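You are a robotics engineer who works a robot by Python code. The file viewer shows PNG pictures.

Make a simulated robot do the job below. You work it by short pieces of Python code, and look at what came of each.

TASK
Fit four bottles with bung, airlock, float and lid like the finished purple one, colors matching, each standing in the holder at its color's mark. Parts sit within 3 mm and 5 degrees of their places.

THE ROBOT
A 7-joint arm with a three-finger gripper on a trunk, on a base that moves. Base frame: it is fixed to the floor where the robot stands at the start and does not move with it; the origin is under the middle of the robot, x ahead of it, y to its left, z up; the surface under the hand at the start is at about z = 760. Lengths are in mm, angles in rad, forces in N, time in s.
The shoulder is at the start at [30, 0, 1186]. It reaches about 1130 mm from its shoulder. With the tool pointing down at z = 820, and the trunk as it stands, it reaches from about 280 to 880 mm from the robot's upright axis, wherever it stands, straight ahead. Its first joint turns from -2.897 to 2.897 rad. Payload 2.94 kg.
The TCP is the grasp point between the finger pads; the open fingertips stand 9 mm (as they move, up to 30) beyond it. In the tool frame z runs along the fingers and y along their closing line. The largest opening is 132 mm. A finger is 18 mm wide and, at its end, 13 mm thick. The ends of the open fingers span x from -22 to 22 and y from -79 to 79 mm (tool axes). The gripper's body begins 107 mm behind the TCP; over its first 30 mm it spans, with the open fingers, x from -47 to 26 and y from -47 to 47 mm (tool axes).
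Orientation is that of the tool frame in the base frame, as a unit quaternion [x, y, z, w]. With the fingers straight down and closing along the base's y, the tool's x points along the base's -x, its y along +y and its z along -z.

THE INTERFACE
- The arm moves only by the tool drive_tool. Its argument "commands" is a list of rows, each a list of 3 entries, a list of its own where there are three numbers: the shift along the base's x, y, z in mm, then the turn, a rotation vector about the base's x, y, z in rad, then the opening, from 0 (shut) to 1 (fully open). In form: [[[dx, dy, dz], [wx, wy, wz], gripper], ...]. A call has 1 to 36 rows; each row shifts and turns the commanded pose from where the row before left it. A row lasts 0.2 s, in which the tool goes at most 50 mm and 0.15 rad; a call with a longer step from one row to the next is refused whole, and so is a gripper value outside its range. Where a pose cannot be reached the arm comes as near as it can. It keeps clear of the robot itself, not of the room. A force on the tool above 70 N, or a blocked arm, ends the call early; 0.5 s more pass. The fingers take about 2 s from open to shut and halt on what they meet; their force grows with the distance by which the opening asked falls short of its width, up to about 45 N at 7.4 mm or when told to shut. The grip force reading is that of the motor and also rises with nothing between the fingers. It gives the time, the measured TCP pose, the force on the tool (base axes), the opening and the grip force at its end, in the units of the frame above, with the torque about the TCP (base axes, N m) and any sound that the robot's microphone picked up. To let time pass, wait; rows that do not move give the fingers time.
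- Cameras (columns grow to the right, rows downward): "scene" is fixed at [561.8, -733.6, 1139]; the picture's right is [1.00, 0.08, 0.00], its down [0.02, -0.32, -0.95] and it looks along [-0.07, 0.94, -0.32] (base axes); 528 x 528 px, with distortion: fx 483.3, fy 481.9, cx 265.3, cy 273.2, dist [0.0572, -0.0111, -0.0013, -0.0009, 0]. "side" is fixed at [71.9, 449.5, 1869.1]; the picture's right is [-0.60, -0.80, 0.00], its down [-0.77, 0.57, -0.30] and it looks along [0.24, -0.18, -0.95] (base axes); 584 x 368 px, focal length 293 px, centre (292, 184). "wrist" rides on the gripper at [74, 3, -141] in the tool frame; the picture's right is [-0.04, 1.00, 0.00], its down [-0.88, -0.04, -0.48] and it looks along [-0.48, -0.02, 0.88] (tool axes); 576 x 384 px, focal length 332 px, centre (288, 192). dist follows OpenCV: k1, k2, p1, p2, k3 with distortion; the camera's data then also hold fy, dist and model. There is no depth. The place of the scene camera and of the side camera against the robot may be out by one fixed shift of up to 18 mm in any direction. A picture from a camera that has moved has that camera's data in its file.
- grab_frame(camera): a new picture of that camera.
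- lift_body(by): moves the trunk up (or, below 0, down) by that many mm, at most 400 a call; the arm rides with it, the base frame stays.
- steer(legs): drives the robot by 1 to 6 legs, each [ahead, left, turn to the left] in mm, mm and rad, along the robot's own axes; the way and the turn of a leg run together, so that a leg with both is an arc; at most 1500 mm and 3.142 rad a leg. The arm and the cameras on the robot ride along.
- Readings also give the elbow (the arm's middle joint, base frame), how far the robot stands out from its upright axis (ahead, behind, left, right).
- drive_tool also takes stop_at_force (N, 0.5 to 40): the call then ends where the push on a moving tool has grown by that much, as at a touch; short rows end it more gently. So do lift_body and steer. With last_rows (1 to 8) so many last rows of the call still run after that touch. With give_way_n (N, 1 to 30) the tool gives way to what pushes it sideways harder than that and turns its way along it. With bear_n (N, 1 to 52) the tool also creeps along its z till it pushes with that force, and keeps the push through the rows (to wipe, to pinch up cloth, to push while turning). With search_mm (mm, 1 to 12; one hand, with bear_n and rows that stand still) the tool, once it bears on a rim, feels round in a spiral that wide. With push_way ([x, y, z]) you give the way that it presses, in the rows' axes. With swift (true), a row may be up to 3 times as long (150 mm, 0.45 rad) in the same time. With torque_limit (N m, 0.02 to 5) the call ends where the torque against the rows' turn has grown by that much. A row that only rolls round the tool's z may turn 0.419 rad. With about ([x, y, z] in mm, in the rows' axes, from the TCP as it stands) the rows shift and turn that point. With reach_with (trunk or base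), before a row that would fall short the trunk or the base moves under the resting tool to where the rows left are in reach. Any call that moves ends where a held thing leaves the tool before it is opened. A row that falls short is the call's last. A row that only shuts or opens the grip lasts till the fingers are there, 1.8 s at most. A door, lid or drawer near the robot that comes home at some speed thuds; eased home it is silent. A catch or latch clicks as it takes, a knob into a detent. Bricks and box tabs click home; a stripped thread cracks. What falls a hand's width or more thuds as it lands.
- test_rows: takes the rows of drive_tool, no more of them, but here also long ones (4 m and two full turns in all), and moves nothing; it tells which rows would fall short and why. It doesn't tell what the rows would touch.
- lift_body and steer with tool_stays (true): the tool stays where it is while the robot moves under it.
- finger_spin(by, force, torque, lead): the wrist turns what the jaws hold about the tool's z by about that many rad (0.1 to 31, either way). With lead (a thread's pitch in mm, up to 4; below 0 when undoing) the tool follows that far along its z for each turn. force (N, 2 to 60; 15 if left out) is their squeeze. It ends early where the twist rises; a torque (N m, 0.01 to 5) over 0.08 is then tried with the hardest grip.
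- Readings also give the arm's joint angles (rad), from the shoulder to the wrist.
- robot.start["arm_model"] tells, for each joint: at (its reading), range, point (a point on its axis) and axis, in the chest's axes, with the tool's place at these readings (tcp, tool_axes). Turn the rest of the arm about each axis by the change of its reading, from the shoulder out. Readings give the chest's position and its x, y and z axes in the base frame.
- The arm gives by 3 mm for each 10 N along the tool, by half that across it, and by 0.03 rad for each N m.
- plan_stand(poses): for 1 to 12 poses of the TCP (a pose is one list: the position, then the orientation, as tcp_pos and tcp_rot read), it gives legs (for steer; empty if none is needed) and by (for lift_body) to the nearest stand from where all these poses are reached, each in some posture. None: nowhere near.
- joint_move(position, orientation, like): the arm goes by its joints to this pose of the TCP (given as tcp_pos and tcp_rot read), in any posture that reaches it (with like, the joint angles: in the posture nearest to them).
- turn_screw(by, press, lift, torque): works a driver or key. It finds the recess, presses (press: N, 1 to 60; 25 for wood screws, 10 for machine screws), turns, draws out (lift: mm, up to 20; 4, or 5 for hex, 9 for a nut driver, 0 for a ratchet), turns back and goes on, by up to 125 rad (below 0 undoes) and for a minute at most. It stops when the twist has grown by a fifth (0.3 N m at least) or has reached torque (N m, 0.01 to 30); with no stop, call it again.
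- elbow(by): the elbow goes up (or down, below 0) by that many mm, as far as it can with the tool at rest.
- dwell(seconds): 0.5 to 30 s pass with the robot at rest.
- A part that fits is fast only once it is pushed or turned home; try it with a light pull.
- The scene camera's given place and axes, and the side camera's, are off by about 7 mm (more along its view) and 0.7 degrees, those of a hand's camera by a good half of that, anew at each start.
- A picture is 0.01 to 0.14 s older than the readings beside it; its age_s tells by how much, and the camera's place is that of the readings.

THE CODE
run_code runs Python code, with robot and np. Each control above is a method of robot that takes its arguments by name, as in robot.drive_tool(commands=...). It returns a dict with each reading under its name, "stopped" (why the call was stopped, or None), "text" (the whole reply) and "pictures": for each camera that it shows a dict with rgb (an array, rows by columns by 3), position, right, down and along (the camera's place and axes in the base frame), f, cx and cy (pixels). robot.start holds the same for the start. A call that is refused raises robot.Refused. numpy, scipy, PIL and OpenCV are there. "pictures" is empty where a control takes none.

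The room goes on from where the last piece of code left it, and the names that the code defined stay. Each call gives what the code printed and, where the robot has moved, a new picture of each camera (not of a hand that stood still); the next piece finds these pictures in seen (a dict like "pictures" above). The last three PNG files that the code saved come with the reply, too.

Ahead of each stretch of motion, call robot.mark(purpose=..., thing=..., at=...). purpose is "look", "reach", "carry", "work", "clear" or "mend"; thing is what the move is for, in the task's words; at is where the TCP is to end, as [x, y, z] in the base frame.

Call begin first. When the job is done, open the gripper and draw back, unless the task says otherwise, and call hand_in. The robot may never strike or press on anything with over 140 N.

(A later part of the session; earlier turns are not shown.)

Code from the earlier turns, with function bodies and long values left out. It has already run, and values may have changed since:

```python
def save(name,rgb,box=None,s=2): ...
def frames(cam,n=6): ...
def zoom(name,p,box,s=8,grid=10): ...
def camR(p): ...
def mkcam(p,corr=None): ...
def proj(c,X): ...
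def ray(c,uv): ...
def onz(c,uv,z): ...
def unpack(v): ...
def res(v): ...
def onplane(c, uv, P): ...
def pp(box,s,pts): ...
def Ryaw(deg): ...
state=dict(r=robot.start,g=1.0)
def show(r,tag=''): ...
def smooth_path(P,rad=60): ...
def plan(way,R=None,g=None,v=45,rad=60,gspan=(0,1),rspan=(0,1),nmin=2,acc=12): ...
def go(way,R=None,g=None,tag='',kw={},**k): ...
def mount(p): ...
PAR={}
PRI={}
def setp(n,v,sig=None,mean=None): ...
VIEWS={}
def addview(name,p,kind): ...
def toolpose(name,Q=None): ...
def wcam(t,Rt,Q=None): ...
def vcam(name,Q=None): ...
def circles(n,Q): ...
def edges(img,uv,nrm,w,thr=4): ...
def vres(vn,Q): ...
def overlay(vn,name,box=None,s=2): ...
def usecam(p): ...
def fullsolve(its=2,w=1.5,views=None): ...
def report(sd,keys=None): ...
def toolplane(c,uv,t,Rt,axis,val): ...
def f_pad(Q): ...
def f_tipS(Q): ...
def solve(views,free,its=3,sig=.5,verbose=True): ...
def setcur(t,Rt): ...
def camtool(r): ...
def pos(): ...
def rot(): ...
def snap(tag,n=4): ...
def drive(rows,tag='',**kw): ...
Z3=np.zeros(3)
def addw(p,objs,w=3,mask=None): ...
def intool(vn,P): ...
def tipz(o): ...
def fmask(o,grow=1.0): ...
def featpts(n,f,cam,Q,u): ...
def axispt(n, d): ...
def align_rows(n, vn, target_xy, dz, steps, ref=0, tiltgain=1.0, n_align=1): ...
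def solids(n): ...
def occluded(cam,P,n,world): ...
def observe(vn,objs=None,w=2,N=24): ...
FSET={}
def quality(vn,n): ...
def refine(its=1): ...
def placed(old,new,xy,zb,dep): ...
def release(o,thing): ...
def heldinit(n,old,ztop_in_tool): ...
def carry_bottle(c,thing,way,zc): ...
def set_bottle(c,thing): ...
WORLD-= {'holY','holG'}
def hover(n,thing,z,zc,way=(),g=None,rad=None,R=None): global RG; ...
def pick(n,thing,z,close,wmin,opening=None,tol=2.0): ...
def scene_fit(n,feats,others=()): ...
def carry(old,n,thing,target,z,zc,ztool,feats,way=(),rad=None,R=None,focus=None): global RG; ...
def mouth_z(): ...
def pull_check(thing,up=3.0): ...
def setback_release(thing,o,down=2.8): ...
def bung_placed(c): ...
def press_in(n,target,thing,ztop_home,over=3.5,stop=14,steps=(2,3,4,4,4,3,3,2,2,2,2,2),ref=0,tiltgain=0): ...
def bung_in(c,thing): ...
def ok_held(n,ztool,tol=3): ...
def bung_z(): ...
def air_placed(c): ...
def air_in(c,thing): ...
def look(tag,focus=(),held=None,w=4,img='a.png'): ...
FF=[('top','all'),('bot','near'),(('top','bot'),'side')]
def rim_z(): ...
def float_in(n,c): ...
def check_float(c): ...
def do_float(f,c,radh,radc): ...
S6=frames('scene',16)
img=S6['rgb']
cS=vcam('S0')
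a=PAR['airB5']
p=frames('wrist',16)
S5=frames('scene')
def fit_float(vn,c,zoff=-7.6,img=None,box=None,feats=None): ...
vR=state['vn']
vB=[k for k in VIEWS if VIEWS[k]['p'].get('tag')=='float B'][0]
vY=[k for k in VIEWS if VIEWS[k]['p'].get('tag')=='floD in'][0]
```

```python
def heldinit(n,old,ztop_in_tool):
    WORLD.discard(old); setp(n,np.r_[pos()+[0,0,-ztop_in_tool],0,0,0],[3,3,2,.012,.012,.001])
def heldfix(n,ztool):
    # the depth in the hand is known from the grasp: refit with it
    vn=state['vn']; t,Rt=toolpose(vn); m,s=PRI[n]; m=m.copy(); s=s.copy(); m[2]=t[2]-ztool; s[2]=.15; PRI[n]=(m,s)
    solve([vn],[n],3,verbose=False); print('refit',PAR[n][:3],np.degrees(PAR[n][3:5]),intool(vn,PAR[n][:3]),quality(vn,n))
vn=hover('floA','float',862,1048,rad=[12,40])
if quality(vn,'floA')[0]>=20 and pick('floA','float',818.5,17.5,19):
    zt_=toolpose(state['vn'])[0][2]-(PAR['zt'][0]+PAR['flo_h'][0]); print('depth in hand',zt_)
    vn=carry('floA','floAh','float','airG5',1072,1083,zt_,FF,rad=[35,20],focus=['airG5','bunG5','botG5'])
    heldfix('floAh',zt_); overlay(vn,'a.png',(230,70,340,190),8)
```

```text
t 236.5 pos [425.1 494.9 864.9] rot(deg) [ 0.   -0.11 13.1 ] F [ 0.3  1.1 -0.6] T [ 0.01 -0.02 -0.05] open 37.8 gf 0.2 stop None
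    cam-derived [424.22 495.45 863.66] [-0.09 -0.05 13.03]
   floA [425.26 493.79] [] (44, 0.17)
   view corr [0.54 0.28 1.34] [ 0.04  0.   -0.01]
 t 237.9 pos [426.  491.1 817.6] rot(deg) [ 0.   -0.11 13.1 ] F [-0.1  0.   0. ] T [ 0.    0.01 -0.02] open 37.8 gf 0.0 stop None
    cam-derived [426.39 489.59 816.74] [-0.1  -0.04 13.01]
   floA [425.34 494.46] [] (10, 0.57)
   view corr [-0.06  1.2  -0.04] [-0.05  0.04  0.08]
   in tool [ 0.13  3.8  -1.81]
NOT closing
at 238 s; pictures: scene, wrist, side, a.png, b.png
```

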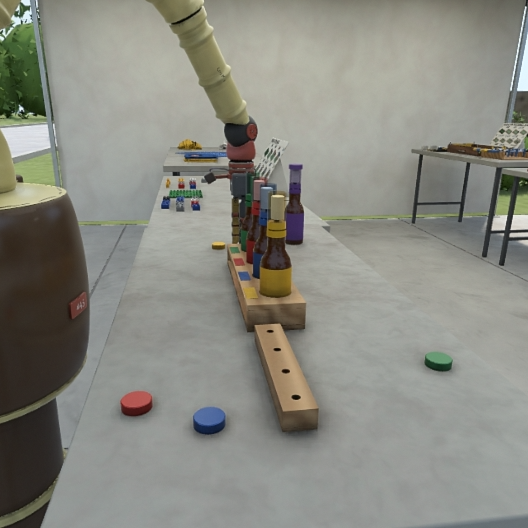

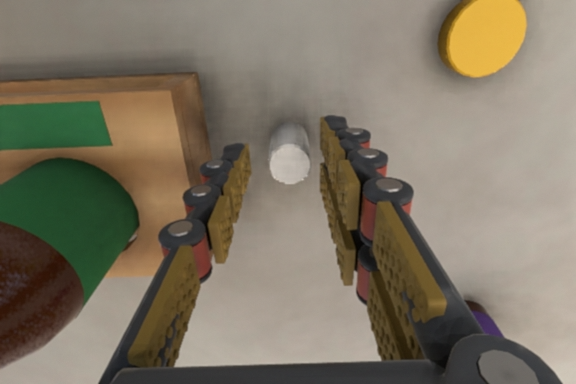

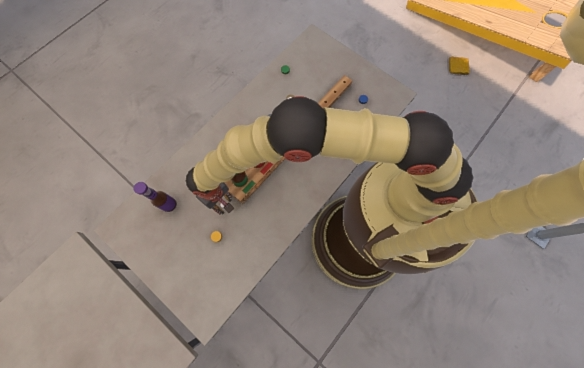

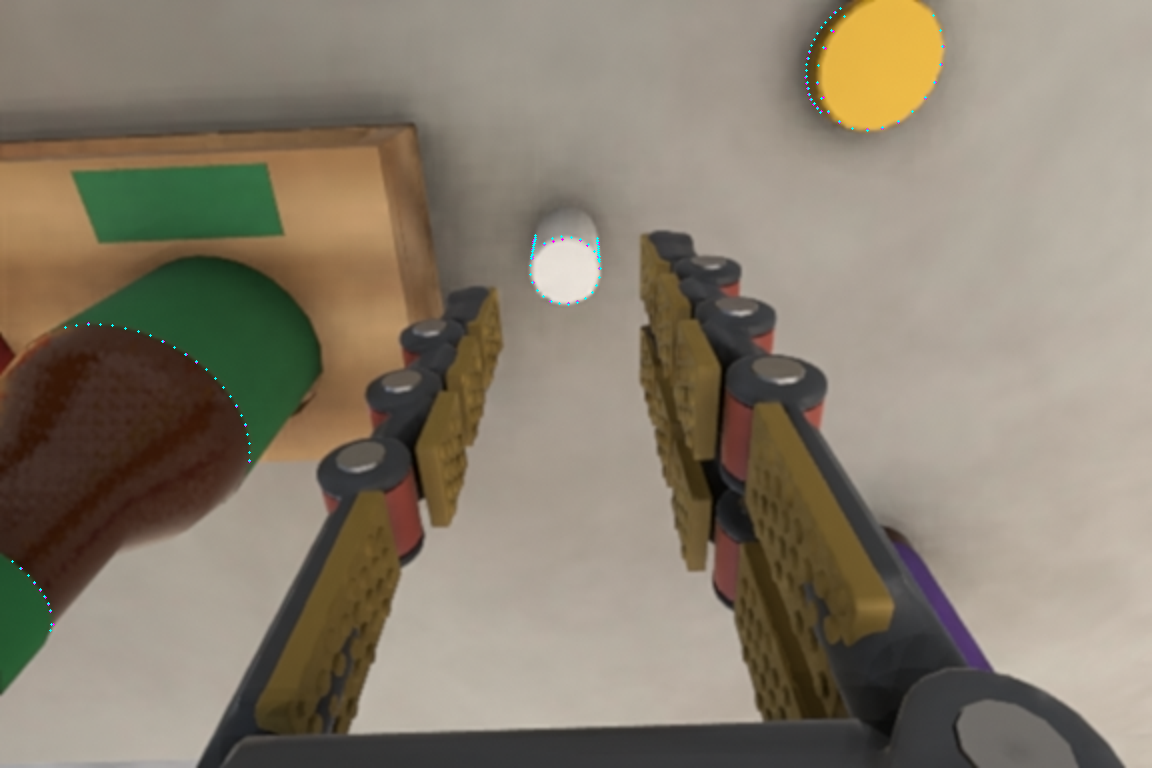

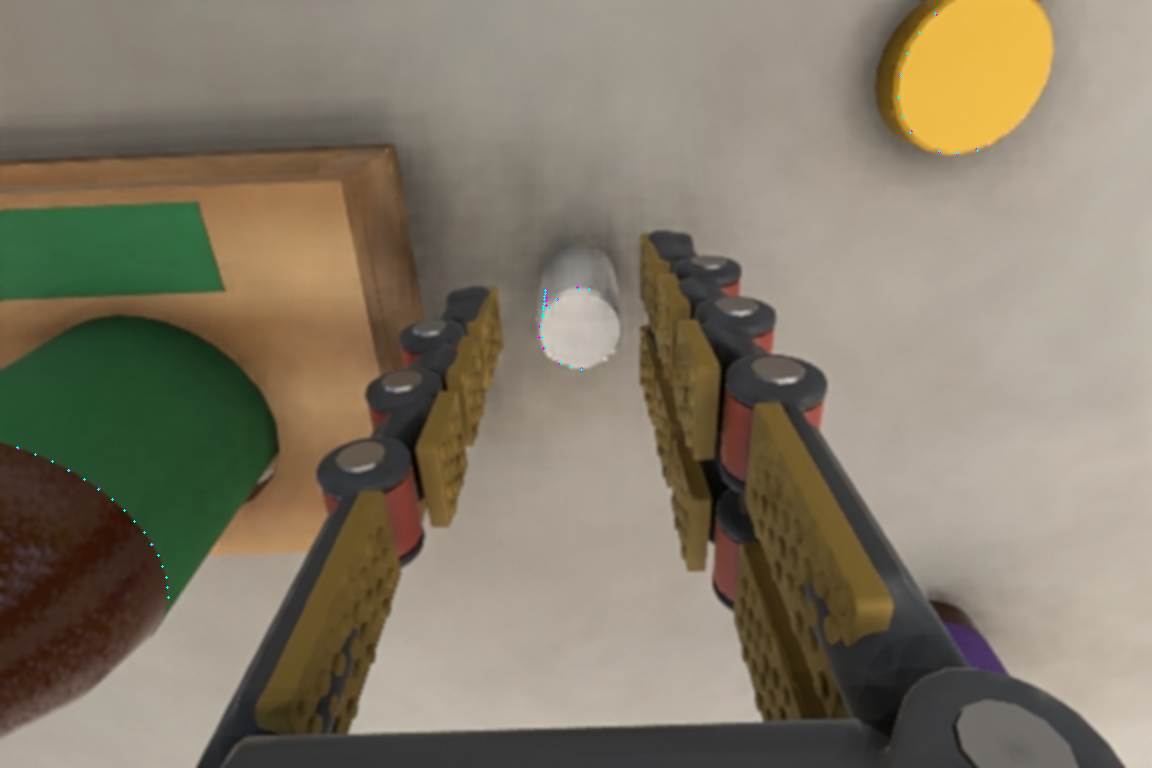

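```python
vn=state['vn']; VIEWS[vn]['obs']={}; refine(); PAR['v_'+vn]=np.array([-.3,2,.5,0,0,0.]); PRI['v_'+vn]=(np.zeros(6),np.array([1.5]*3+[.0016]*3))
for w in(4,2.5,1.5): observe(vn,None,w); solve([vn],['v_'+vn],2,verbose=False)
refine(); e=intool(vn,np.r_[PAR['floA'],818.5]); print(e,quality(vn,'floA'),PAR['v_'+vn]); overlay(vn,'b.png')
if quality(vn,'floA')[0]>=18 and abs(e[1]-2.4)<1:
    d=np.r_[PAR['floA'],818.5]-pos(); d[2]=0; robot.mark(purpose='reach',thing='float',at=list(pos()+d))
    zt_=pos()[2]-(PAR['zt'][0]+PAR['flo_h'][0]); print('depth in hand',zt_)
    r=drive([(d,Z3,state['g']),(Z3,Z3,17.5/132)],'close')
    if r['opening']>19:
        vn=carry('floA','floAh','float','airG5',1072,1083,zt_,FF,rad=[35,20],focus=['airG5','bunG5','botG5'])
        heldfix('floAh',zt_); overlay(vn,'a.png',(230,70,340,190),8)
```

```text
[ 0.05  2.26 -0.98] (28, 0.3) [-0.55  2.01  0.79  0.   -0.    0.  ]
depth in hand 17.806874050838474
close t 239.4 pos [424.8 493.2 818.4] rot(deg) [ 0.    0.   12.52] F [-0.8  0.7 -0.7] T [-0.01  0.02  0.01] open 21.8 gf 17.3 stop None
    cam-derived [425.27 493.38 816.67] [-0.16  0.01 12.64]
 t 242.5 pos [ 466.2  390.7 1072.5] rot(deg) [ 0.34  0.11 13.21] F [ 0.6  0.4 -0.3] T [ 0.01 -0.02  0.  ] open 21.8 gf 17.2 stop None
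    cam-derived [ 465.33  390.85 1071.11] [ 0.27  0.1  13.15]
   airG5 [464.46 389.71] [] (23, 0.12)
   bunG5 [464.54 389.26] [] (23, 0.15)
   botG5 [464.51 390.15] [] (20, 0.15)
   floAh [ 465.69  391.41 1053.8 ] [-0.16  0.52] (29, 0.11)
   view corr [-0.17  0.05  0.78] [0.04 0.   0.  ]
target [464.35 389.77] held top [ 465.6   391.48 1053.89] [-0.12  0.51 -0.  ] in tool [-0.63  0.25 18.01]
refit [ 465.53  391.45 1054.1 ] [-0.08  0.51] [-0.56  0.23 17.81] (29, 0.12)
at 242 s; pictures: scene, wrist, side, b.png, a.png
```

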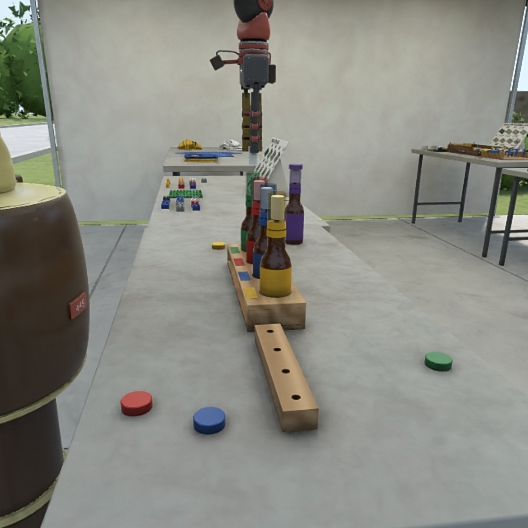

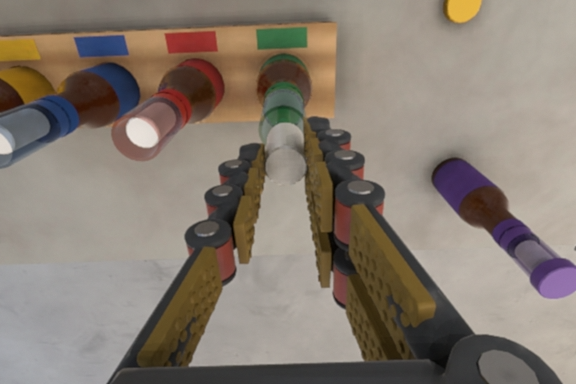

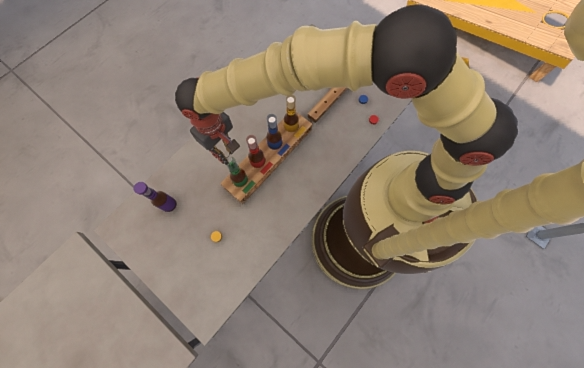

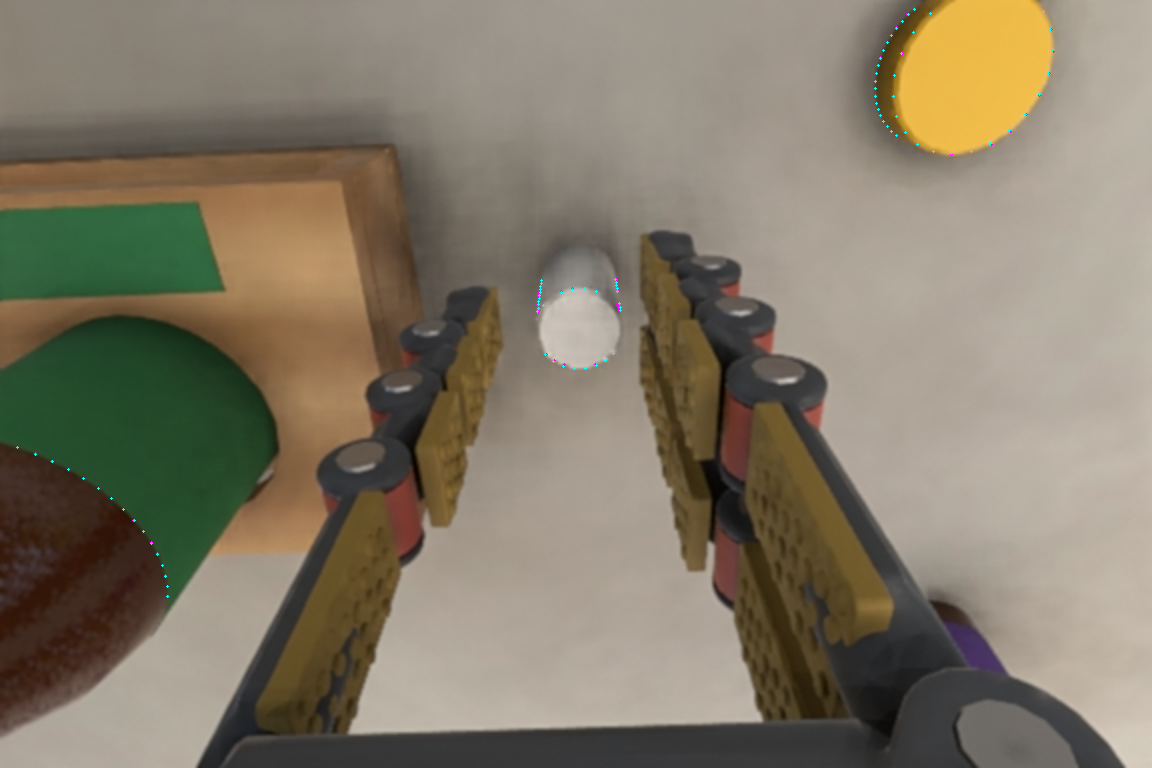

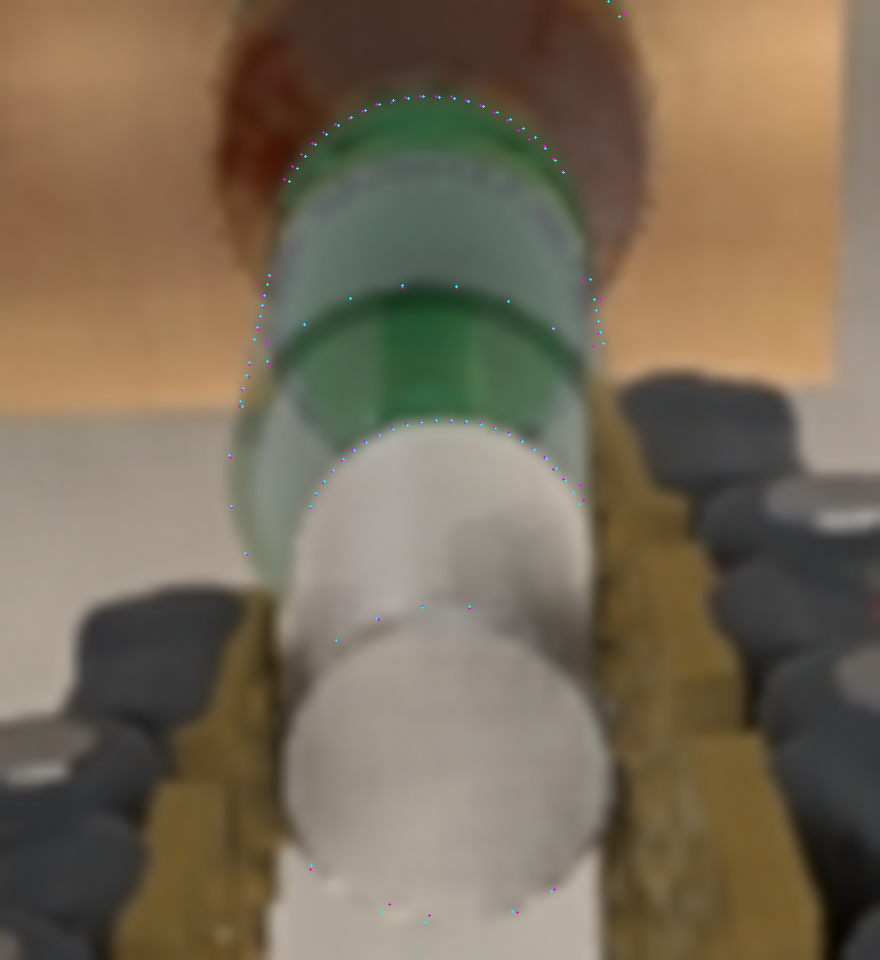

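```python
n='floAh'; vn=state['vn']; zend=rim_z()+29.6+2
robot.mark(purpose='carry',thing='float',at=list(np.r_[PAR['airG5'],zend]))
P=axispt(n,20)[:2]; aim=P+(PAR['airG5']-P)*.7
rows=align_rows(n,vn,aim,pos()[2]-zend,[2,3,4,5,5,5,5,5,4,3,2],ref=20,tiltgain=0)
rel=intool(vn,PAR[n][:3])
r=drive(rows,'lower',stop_at_force=3)
vn=look('floA low',[],w=3,img='b.png')
t,Rt=toolpose(vn); print('float top',t+Rt@rel,'tube',PAR['airG5'],quality(vn,'airG5'),quality(vn,'bunG5'))
overlay(vn,'a.png',(230,80,340,200),8)
```

```text
shift [-0.7  -1.15  0.  ] turn [ 0. -0.  0.]
lower t 245.0 pos [ 465.   389.4 1029.3] rot(deg) [ 0.34  0.11 13.09] F [ 0.4  0.3 -0.4] T [0.   0.   0.02] open 21.8 gf 17.2 stop None
    cam-derived [ 464.39  388.84 1030.61] [ 0.19  0.08 13.13]
   view corr [-0.87  0.27 -0.77] [ 0.13  0.   -0.01]
float top [ 463.98  389.56 1012.04] tube [464.35 389.77] (15, 0.18) (22, 0.19)
at 245 s; pictures: scene, wrist, side, b.png, a.png
```

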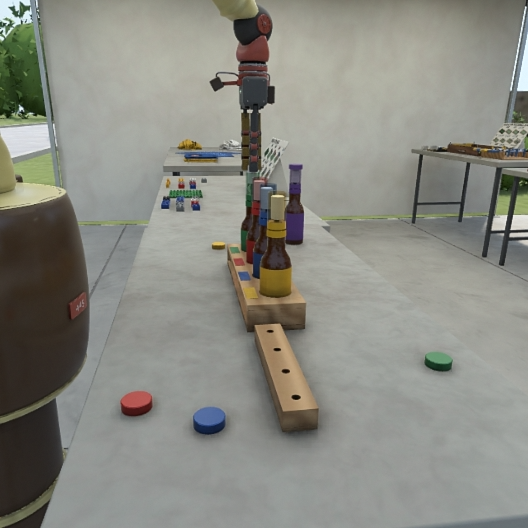

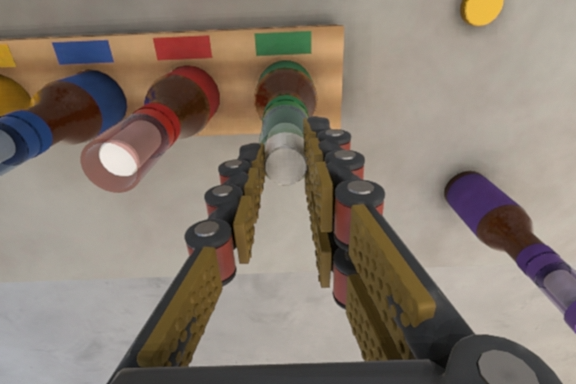

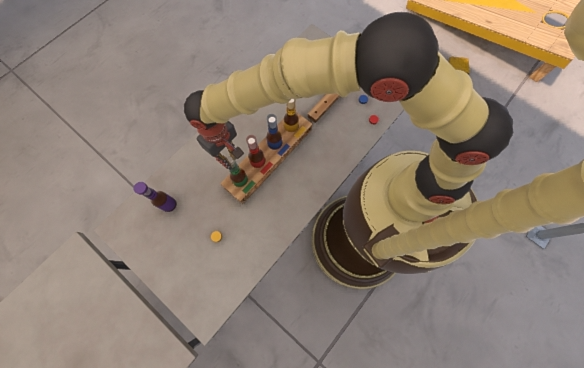

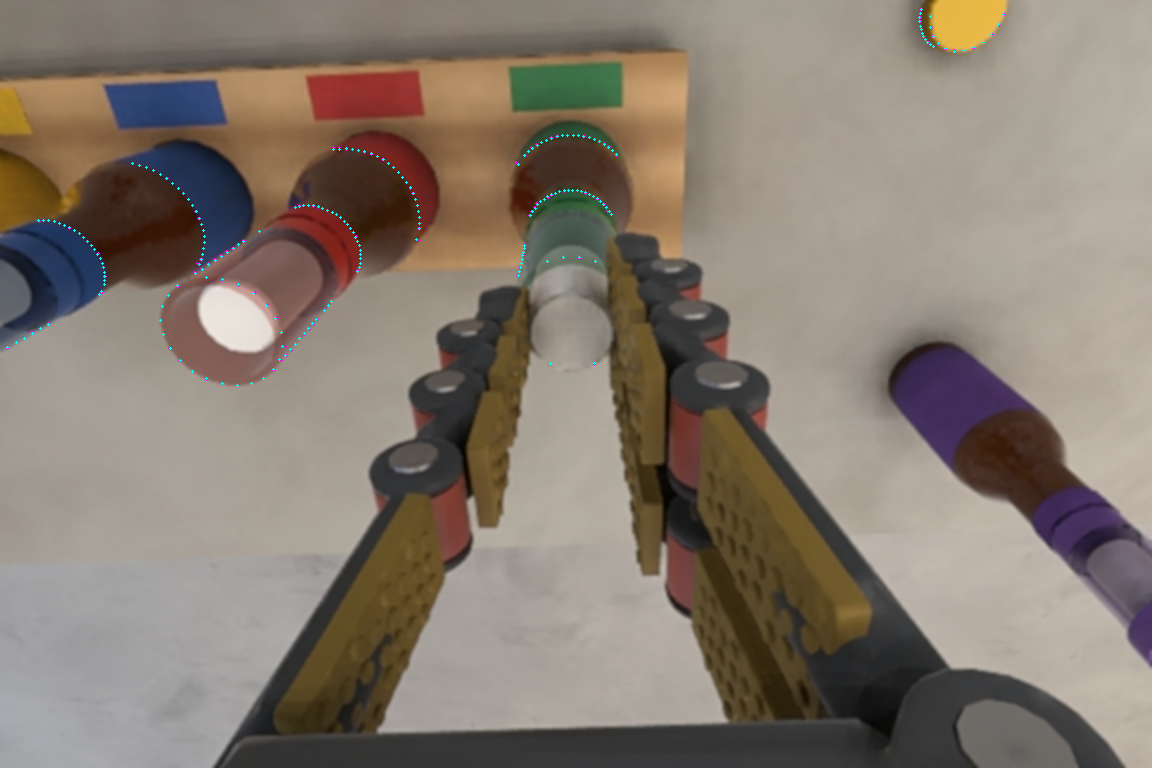

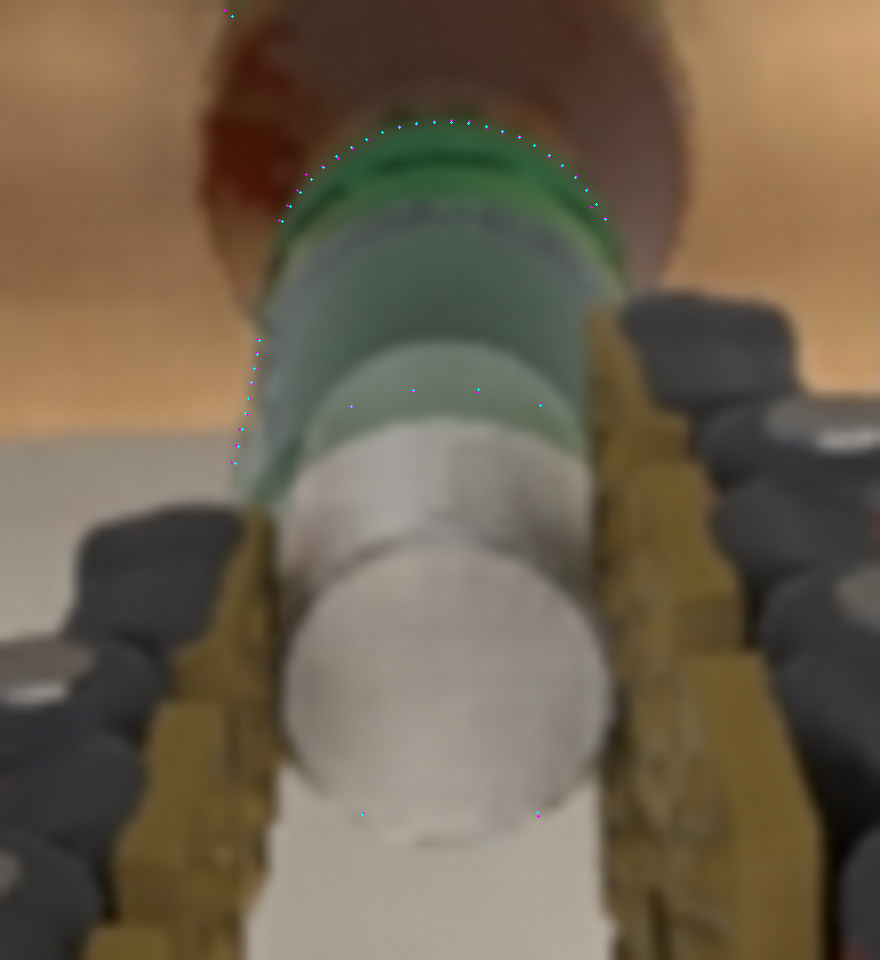

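```python
release(54,'float')
vG=look('float G',[],w=3,img='b.png'); fit_float(vG,'G',img='c.png',box=(230,80,340,190))
vn=hover('lidY','yellow lid',838,1048,rad=[12,100])
print(PAR['zt'],PAR['lid_h'],PAR['lid_r'])
```

```text
open t 246.2 pos [ 465.1  389.5 1029.6] rot(deg) [ 0.34  0.11 13.09] F [ 0.7 -0.1  0.2] T [ 0.01  0.   -0.02] open 53.7 gf 0.0 stop None
    cam-derived [ 464.58  388.93 1030.95] [ 0.15  0.13 13.15]
   >> mean force: [-0.45, 0.12, -0.12]
   view corr [-0.75  0.25 -0.9 ] [ 0.12  0.04 -0.05]
G w58 top [-2.01 -1.79] 2.7 bottom [-1.77 -1.72] 2.47 tilt [ 0.1  -0.36] (67, 0.1)
 t 249.5 pos [348.4 582.  838.7] rot(deg) [ 0.11 -0.23 13.1 ] F [-0.2 -0.2  0.7] T [ 0.    0.02 -0.01] open 54.2 gf 0.0 stop None
    cam-derived [348.11 581.71 838.85] [ 0.17 -0.41 13.04]
   lidY [348.37 581.54] [] (39, 0.18)
   view corr [-0.   -0.   -0.49] [ 0.    0.01 -0.  ]
[760.73] [11.67] [19.56]
at 249 s; pictures: scene, wrist, side, b.png, c.png, a.png
```

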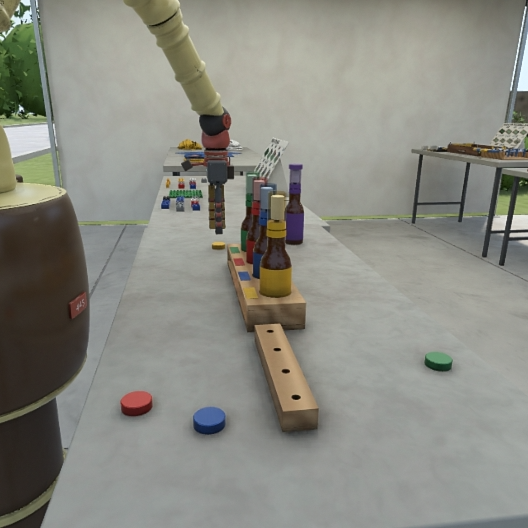

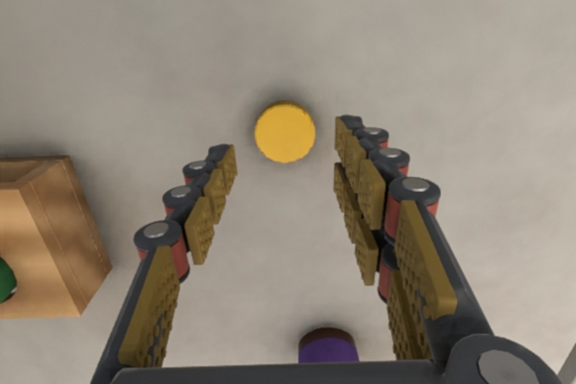

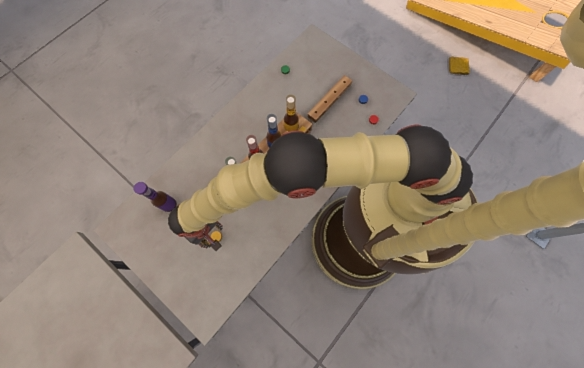

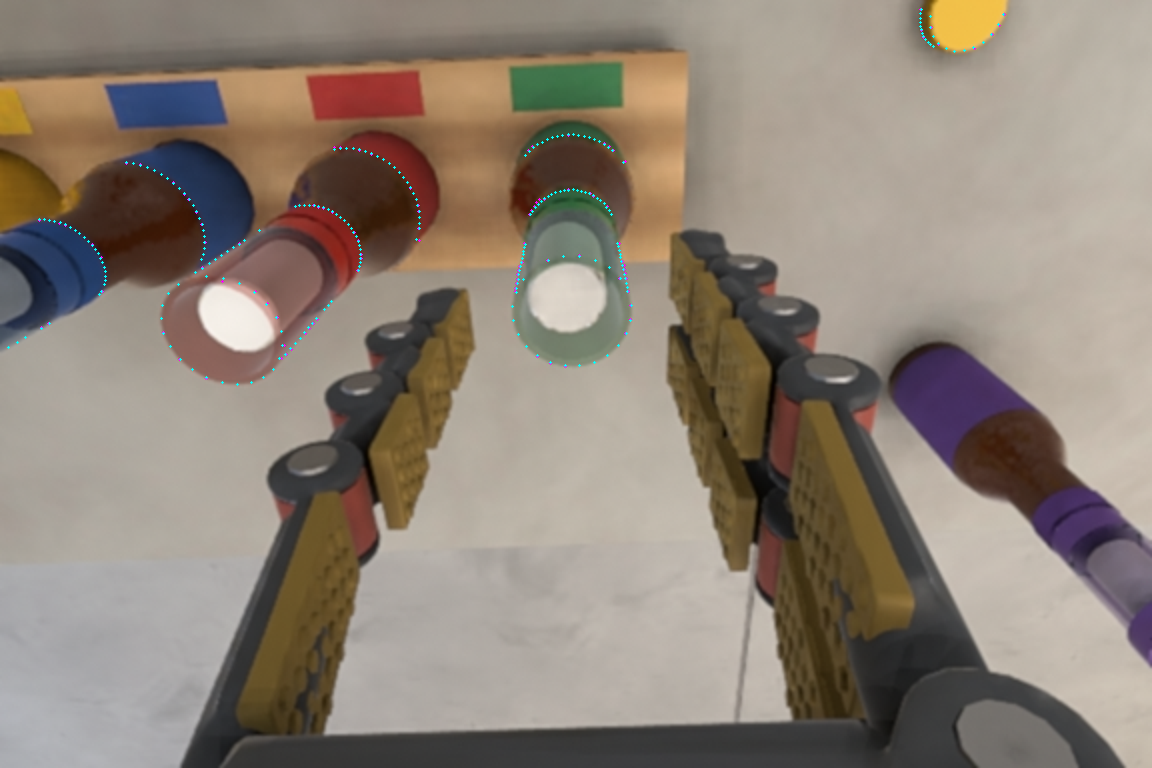

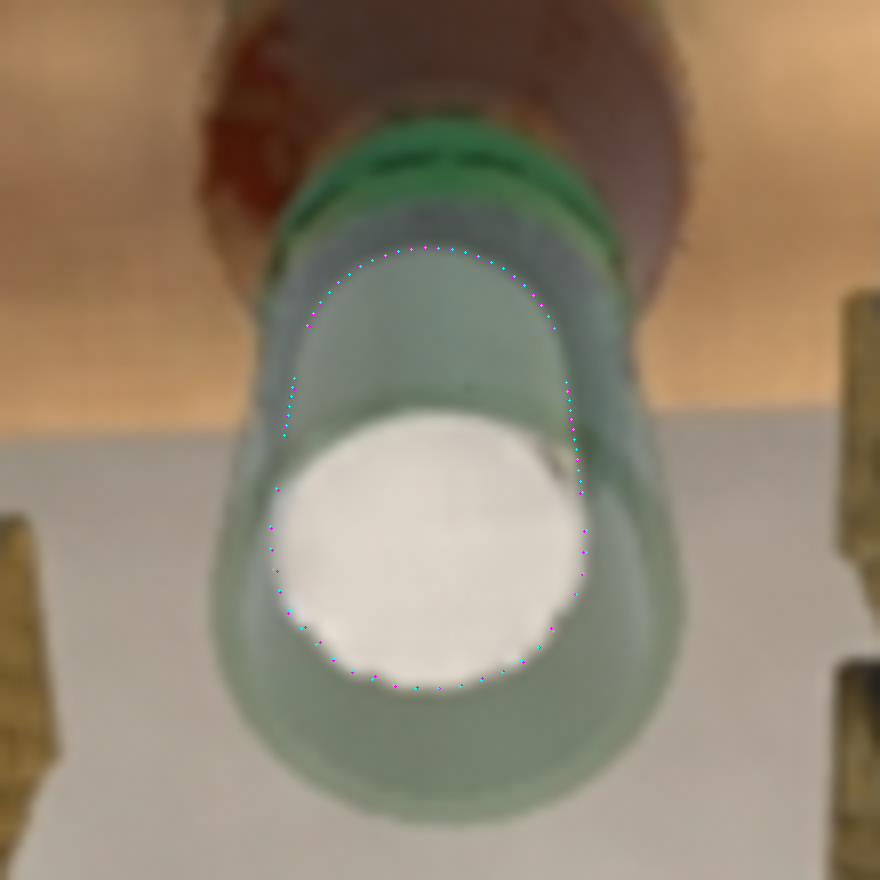

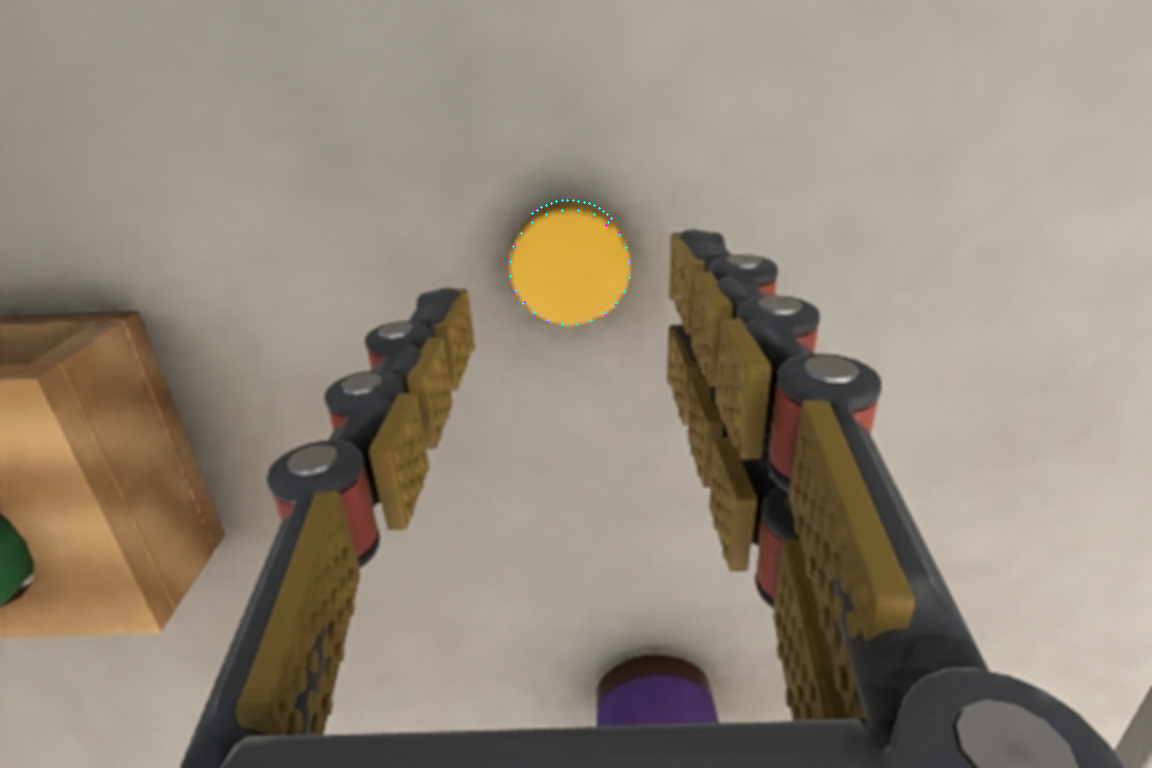

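```python
FL=[('top','all'),('bot','near')]
for c in 'YBRG': FSET['air'+c+'5']=[('top','far'),('top','near'),(('top','bot'),'side')]
def get_lid(c,thing,rad,way=()):
    n='lid'+c
    if not pick(n,thing,792,31,35): return False
    zt_=toolpose(state['vn'])[0][2]-(PAR['zt'][0]+PAR['lid_h'][0]); print('depth in hand',zt_)
    vn=carry(n,n+'h',thing,'air'+c+'5',1047,1060,zt_,FL,rad=rad,way=way,focus=['air'+c+'5','bun'+c+'5','bot'+c+'5'])
    heldfix(n+'h',zt_); overlay(vn,'a.png',(225,70,345,205),8); return True
print(get_lid('Y','yellow lid',[120,20]))
S5=frames('scene'); zoom('c.png',S5,(235,150,315,240),10,5)
```

```text
t 250.8 pos [347.9 581.5 793.2] rot(deg) [ 0.    0.23 12.97] F [-0.2  0.2  0.2] T [ 0.01 -0.01  0.01] open 54.2 gf 0.0 stop None
    cam-derived [349.76 580.5  791.24] [ 0.02  0.28 13.09]
   lidY [349.36 580.4 ] [] (36, 0.14)
   view corr [-0.   -0.    0.32] [ 0.    0.01 -0.  ]
   in tool [ 0.41 -0.01 -0.44]
close t 252.5 pos [347.8 581.3 793.2] rot(deg) [ 0.    0.34 13.1 ] F [0.1 0.6 0.1] T [ 0.   -0.01 -0.01] open 38.5 gf 43.8 stop None
    cam-derived [347.21 581.4  792.71] [-0.14  0.45 13.03]
   >> mean force: [-0.14, -0.06, 0.12]
depth in hand 19.165374891713896
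 t 257.1 pos [ 536.    99.2 1045.6] rot(deg) [-0.11  0.   13.1 ] F [0.2 0.2 0.2] T [-0.02  0.01 -0.01] open 38.5 gf 43.2 stop None
    cam-derived [ 534.99   98.29 1046.58] [-0.18 -0.07 13.07]
   airY5 [533.63  98.39] [] (29, 0.16)
   bunY5 [533.57  98.22] [] (24, 0.2)
   botY5 [534.05  98.22] [] (23, 0.13)
   lidYh [ 534.95   99.05 1026.42] [ 0.09 -0.1 ] (31, 0.2)
   view corr [-0.37  0.76 -0.35] [ 0.06  0.02 -0.03]
target [533.71  98.44] held top [ 535.01   99.11 1026.45] [ 0.09 -0.09 -0.  ] in tool [-0.28 -0.   19.71]
refit [ 534.84   99.07 1026.96] [0.07 0.  ] [-0.1 -0.  19.2] (31, 0.26)
True
at 257 s; pictures: scene, wrist, side, b.png, a.png, c.png
```

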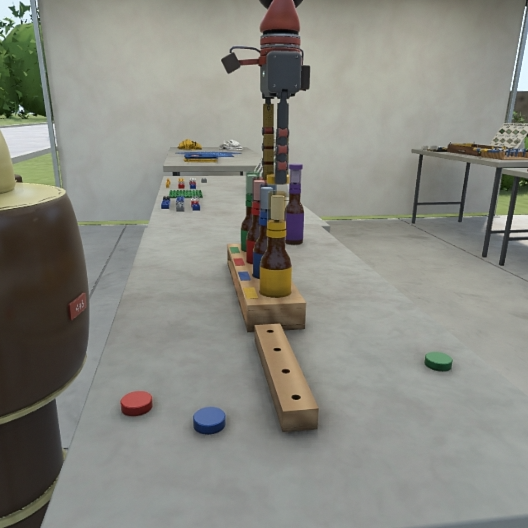

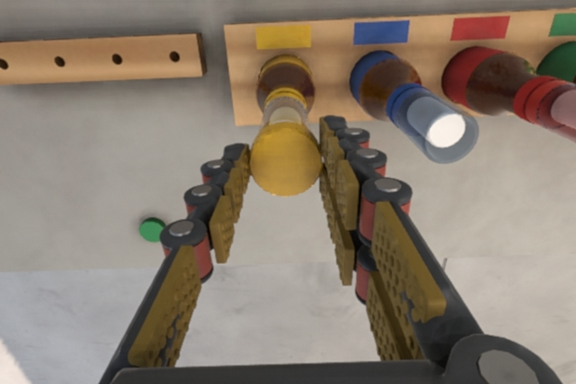

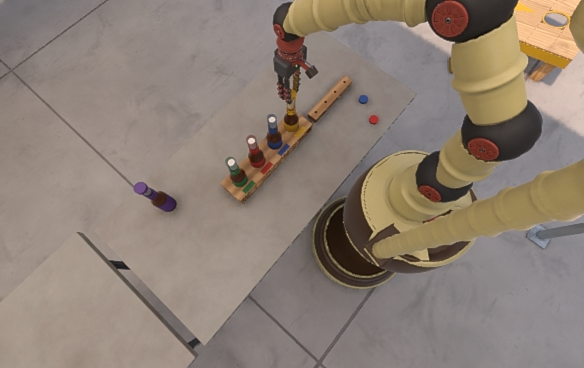

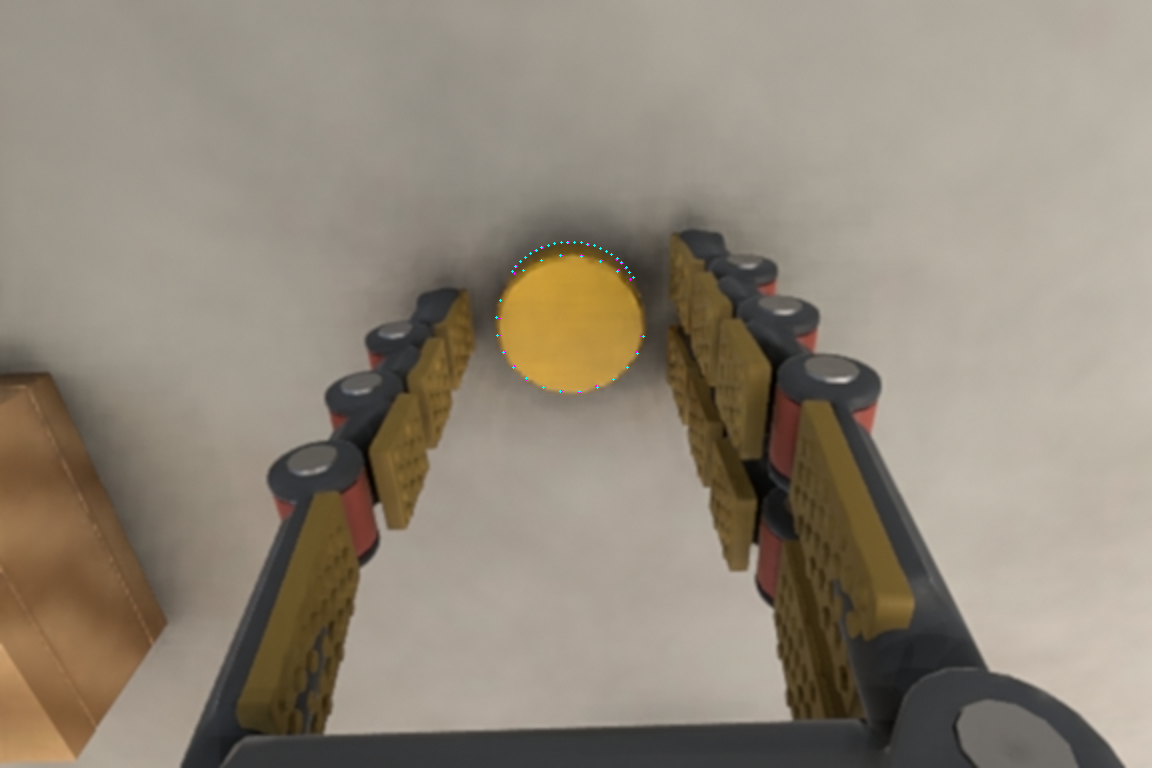

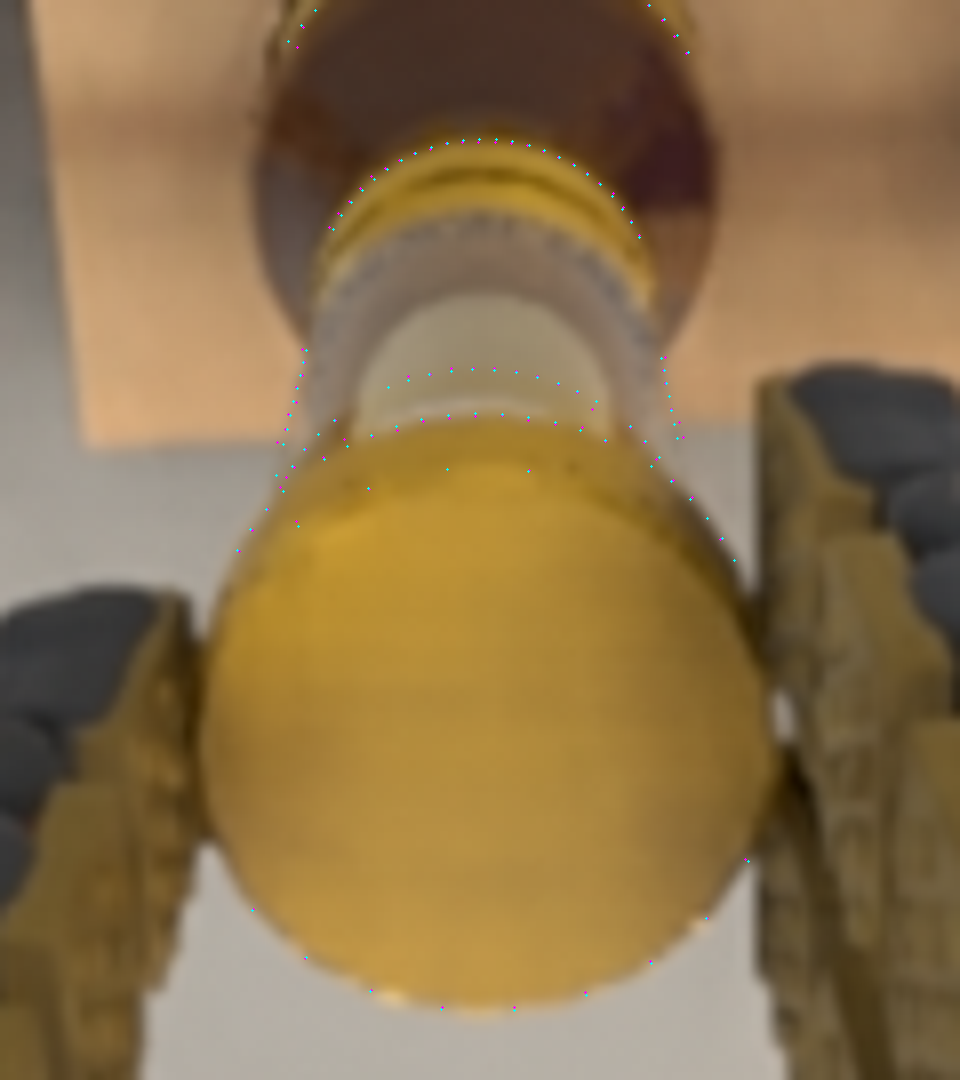

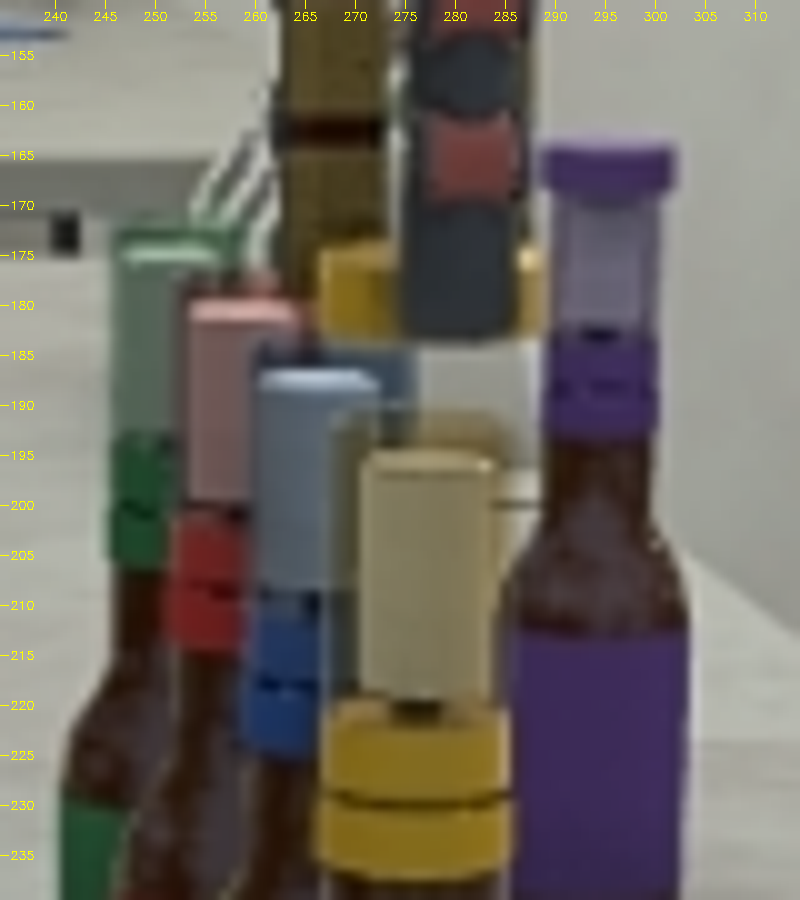

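```python
def lid_low(c,thing):
    n='lid'+c+'h'; a='air'+c+'5'; vn=state['vn']; rel=intool(vn,PAR[n][:3])
    dz=PAR[n][2]-PAR['lid_h'][0]-rim_z()-3.5
    robot.mark(purpose='carry',thing=thing,at=list(np.r_[PAR[a],pos()[2]-dz]))
    P=PAR[n][:2]; rows=align_rows(n,vn,P+(PAR[a]-P)*.75,dz,[3,4,4,2],tiltgain=0)
    drive(rows,'lower')
    n2='lid'+c+'g'; setp(n2,np.r_[pos()+rot().apply(rel),0,0,0],[2,2,2,.01,.01,.001]); FSET[n2]=FL
    vn=look(n2,[],n2,w=2.5,img='b.png'); t,Rt=toolpose(vn); PAR[n2][:3]=t+Rt@rel
    print('lid-tube',PAR[n2][:2]-PAR[a],quality(vn,a),quality(vn,'bun'+c+'5'))
    for k in list(VIEWS[vn]['obs']):
        if k[0]==n2: del VIEWS[vn]['obs'][k]
    return n2
def lid_press(c,thing,n2,stop=18,over=4.5):
    a='air'+c+'5'; vn=state['vn']; zend=pos()[2]-(PAR[n2][2]-(rim_z()+2.5)); print('home tcp z',zend)
    robot.mark(purpose='work',thing=thing,at=list(np.r_[PAR[a],zend]))
    rows=align_rows(n2,vn,PAR[a],pos()[2]-zend+over,[.5,1.5,2,2,2,2,2,2,2,2],tiltgain=0)
    r=drive(rows,'press',stop_at_force=stop); return 'snap' in r['text'] or 'click' in r['text']
n2=lid_low('Y','yellow lid')
if np.hypot(*(PAR[n2][:2]-PAR['airY5']))<2: print(lid_press('Y','yellow lid',n2))
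S5=frames('scene'); zoom('c.png',S5,(235,150,315,240),10,5); zoom('a.png',frames('wrist'),(225,70,345,205),8)
```

```text
shift [-0.85 -0.48  0.  ] turn [-0. -0.  0.]
lower t 258.1 pos [ 534.6   96.7 1033.1] rot(deg) [ 0.   0.  13.1] F [ 0.  -0.5 -0.2] T [-0.02 -0.04 -0.02] open 38.5 gf 44.2 stop None
    cam-derived [ 533.69   96.85 1033.38] [-0.01 -0.14 13.09]
   lidYg [ 534.22   97.88 1014.04] [-0.    0.09] (34, 0.15)
   view corr [0.34 0.89 0.17] [-0.03  0.02 -0.04]
lid-tube [ 0.46 -0.68] (11, 0.24) (24, 0.11)
home tcp z 1020.6213788851419
shift [-0.46  0.68  0.  ] turn [ 0. -0.  0.]
press t 260.4 pos [ 534.2   98.7 1019.5] rot(deg) [-0.23  0.11 13.1 ] F [-1.3 -0.8  7.8] T [-0.07  0.19  0.  ] open 38.5 gf 43.3 stop None
    cam-derived [ 535.03   99.03 1021.14] [-0.17  0.11 13.05]
   >> heard: snap
True
at 260 s; pictures: scene, wrist, side, b.png, c.png, a.png
```

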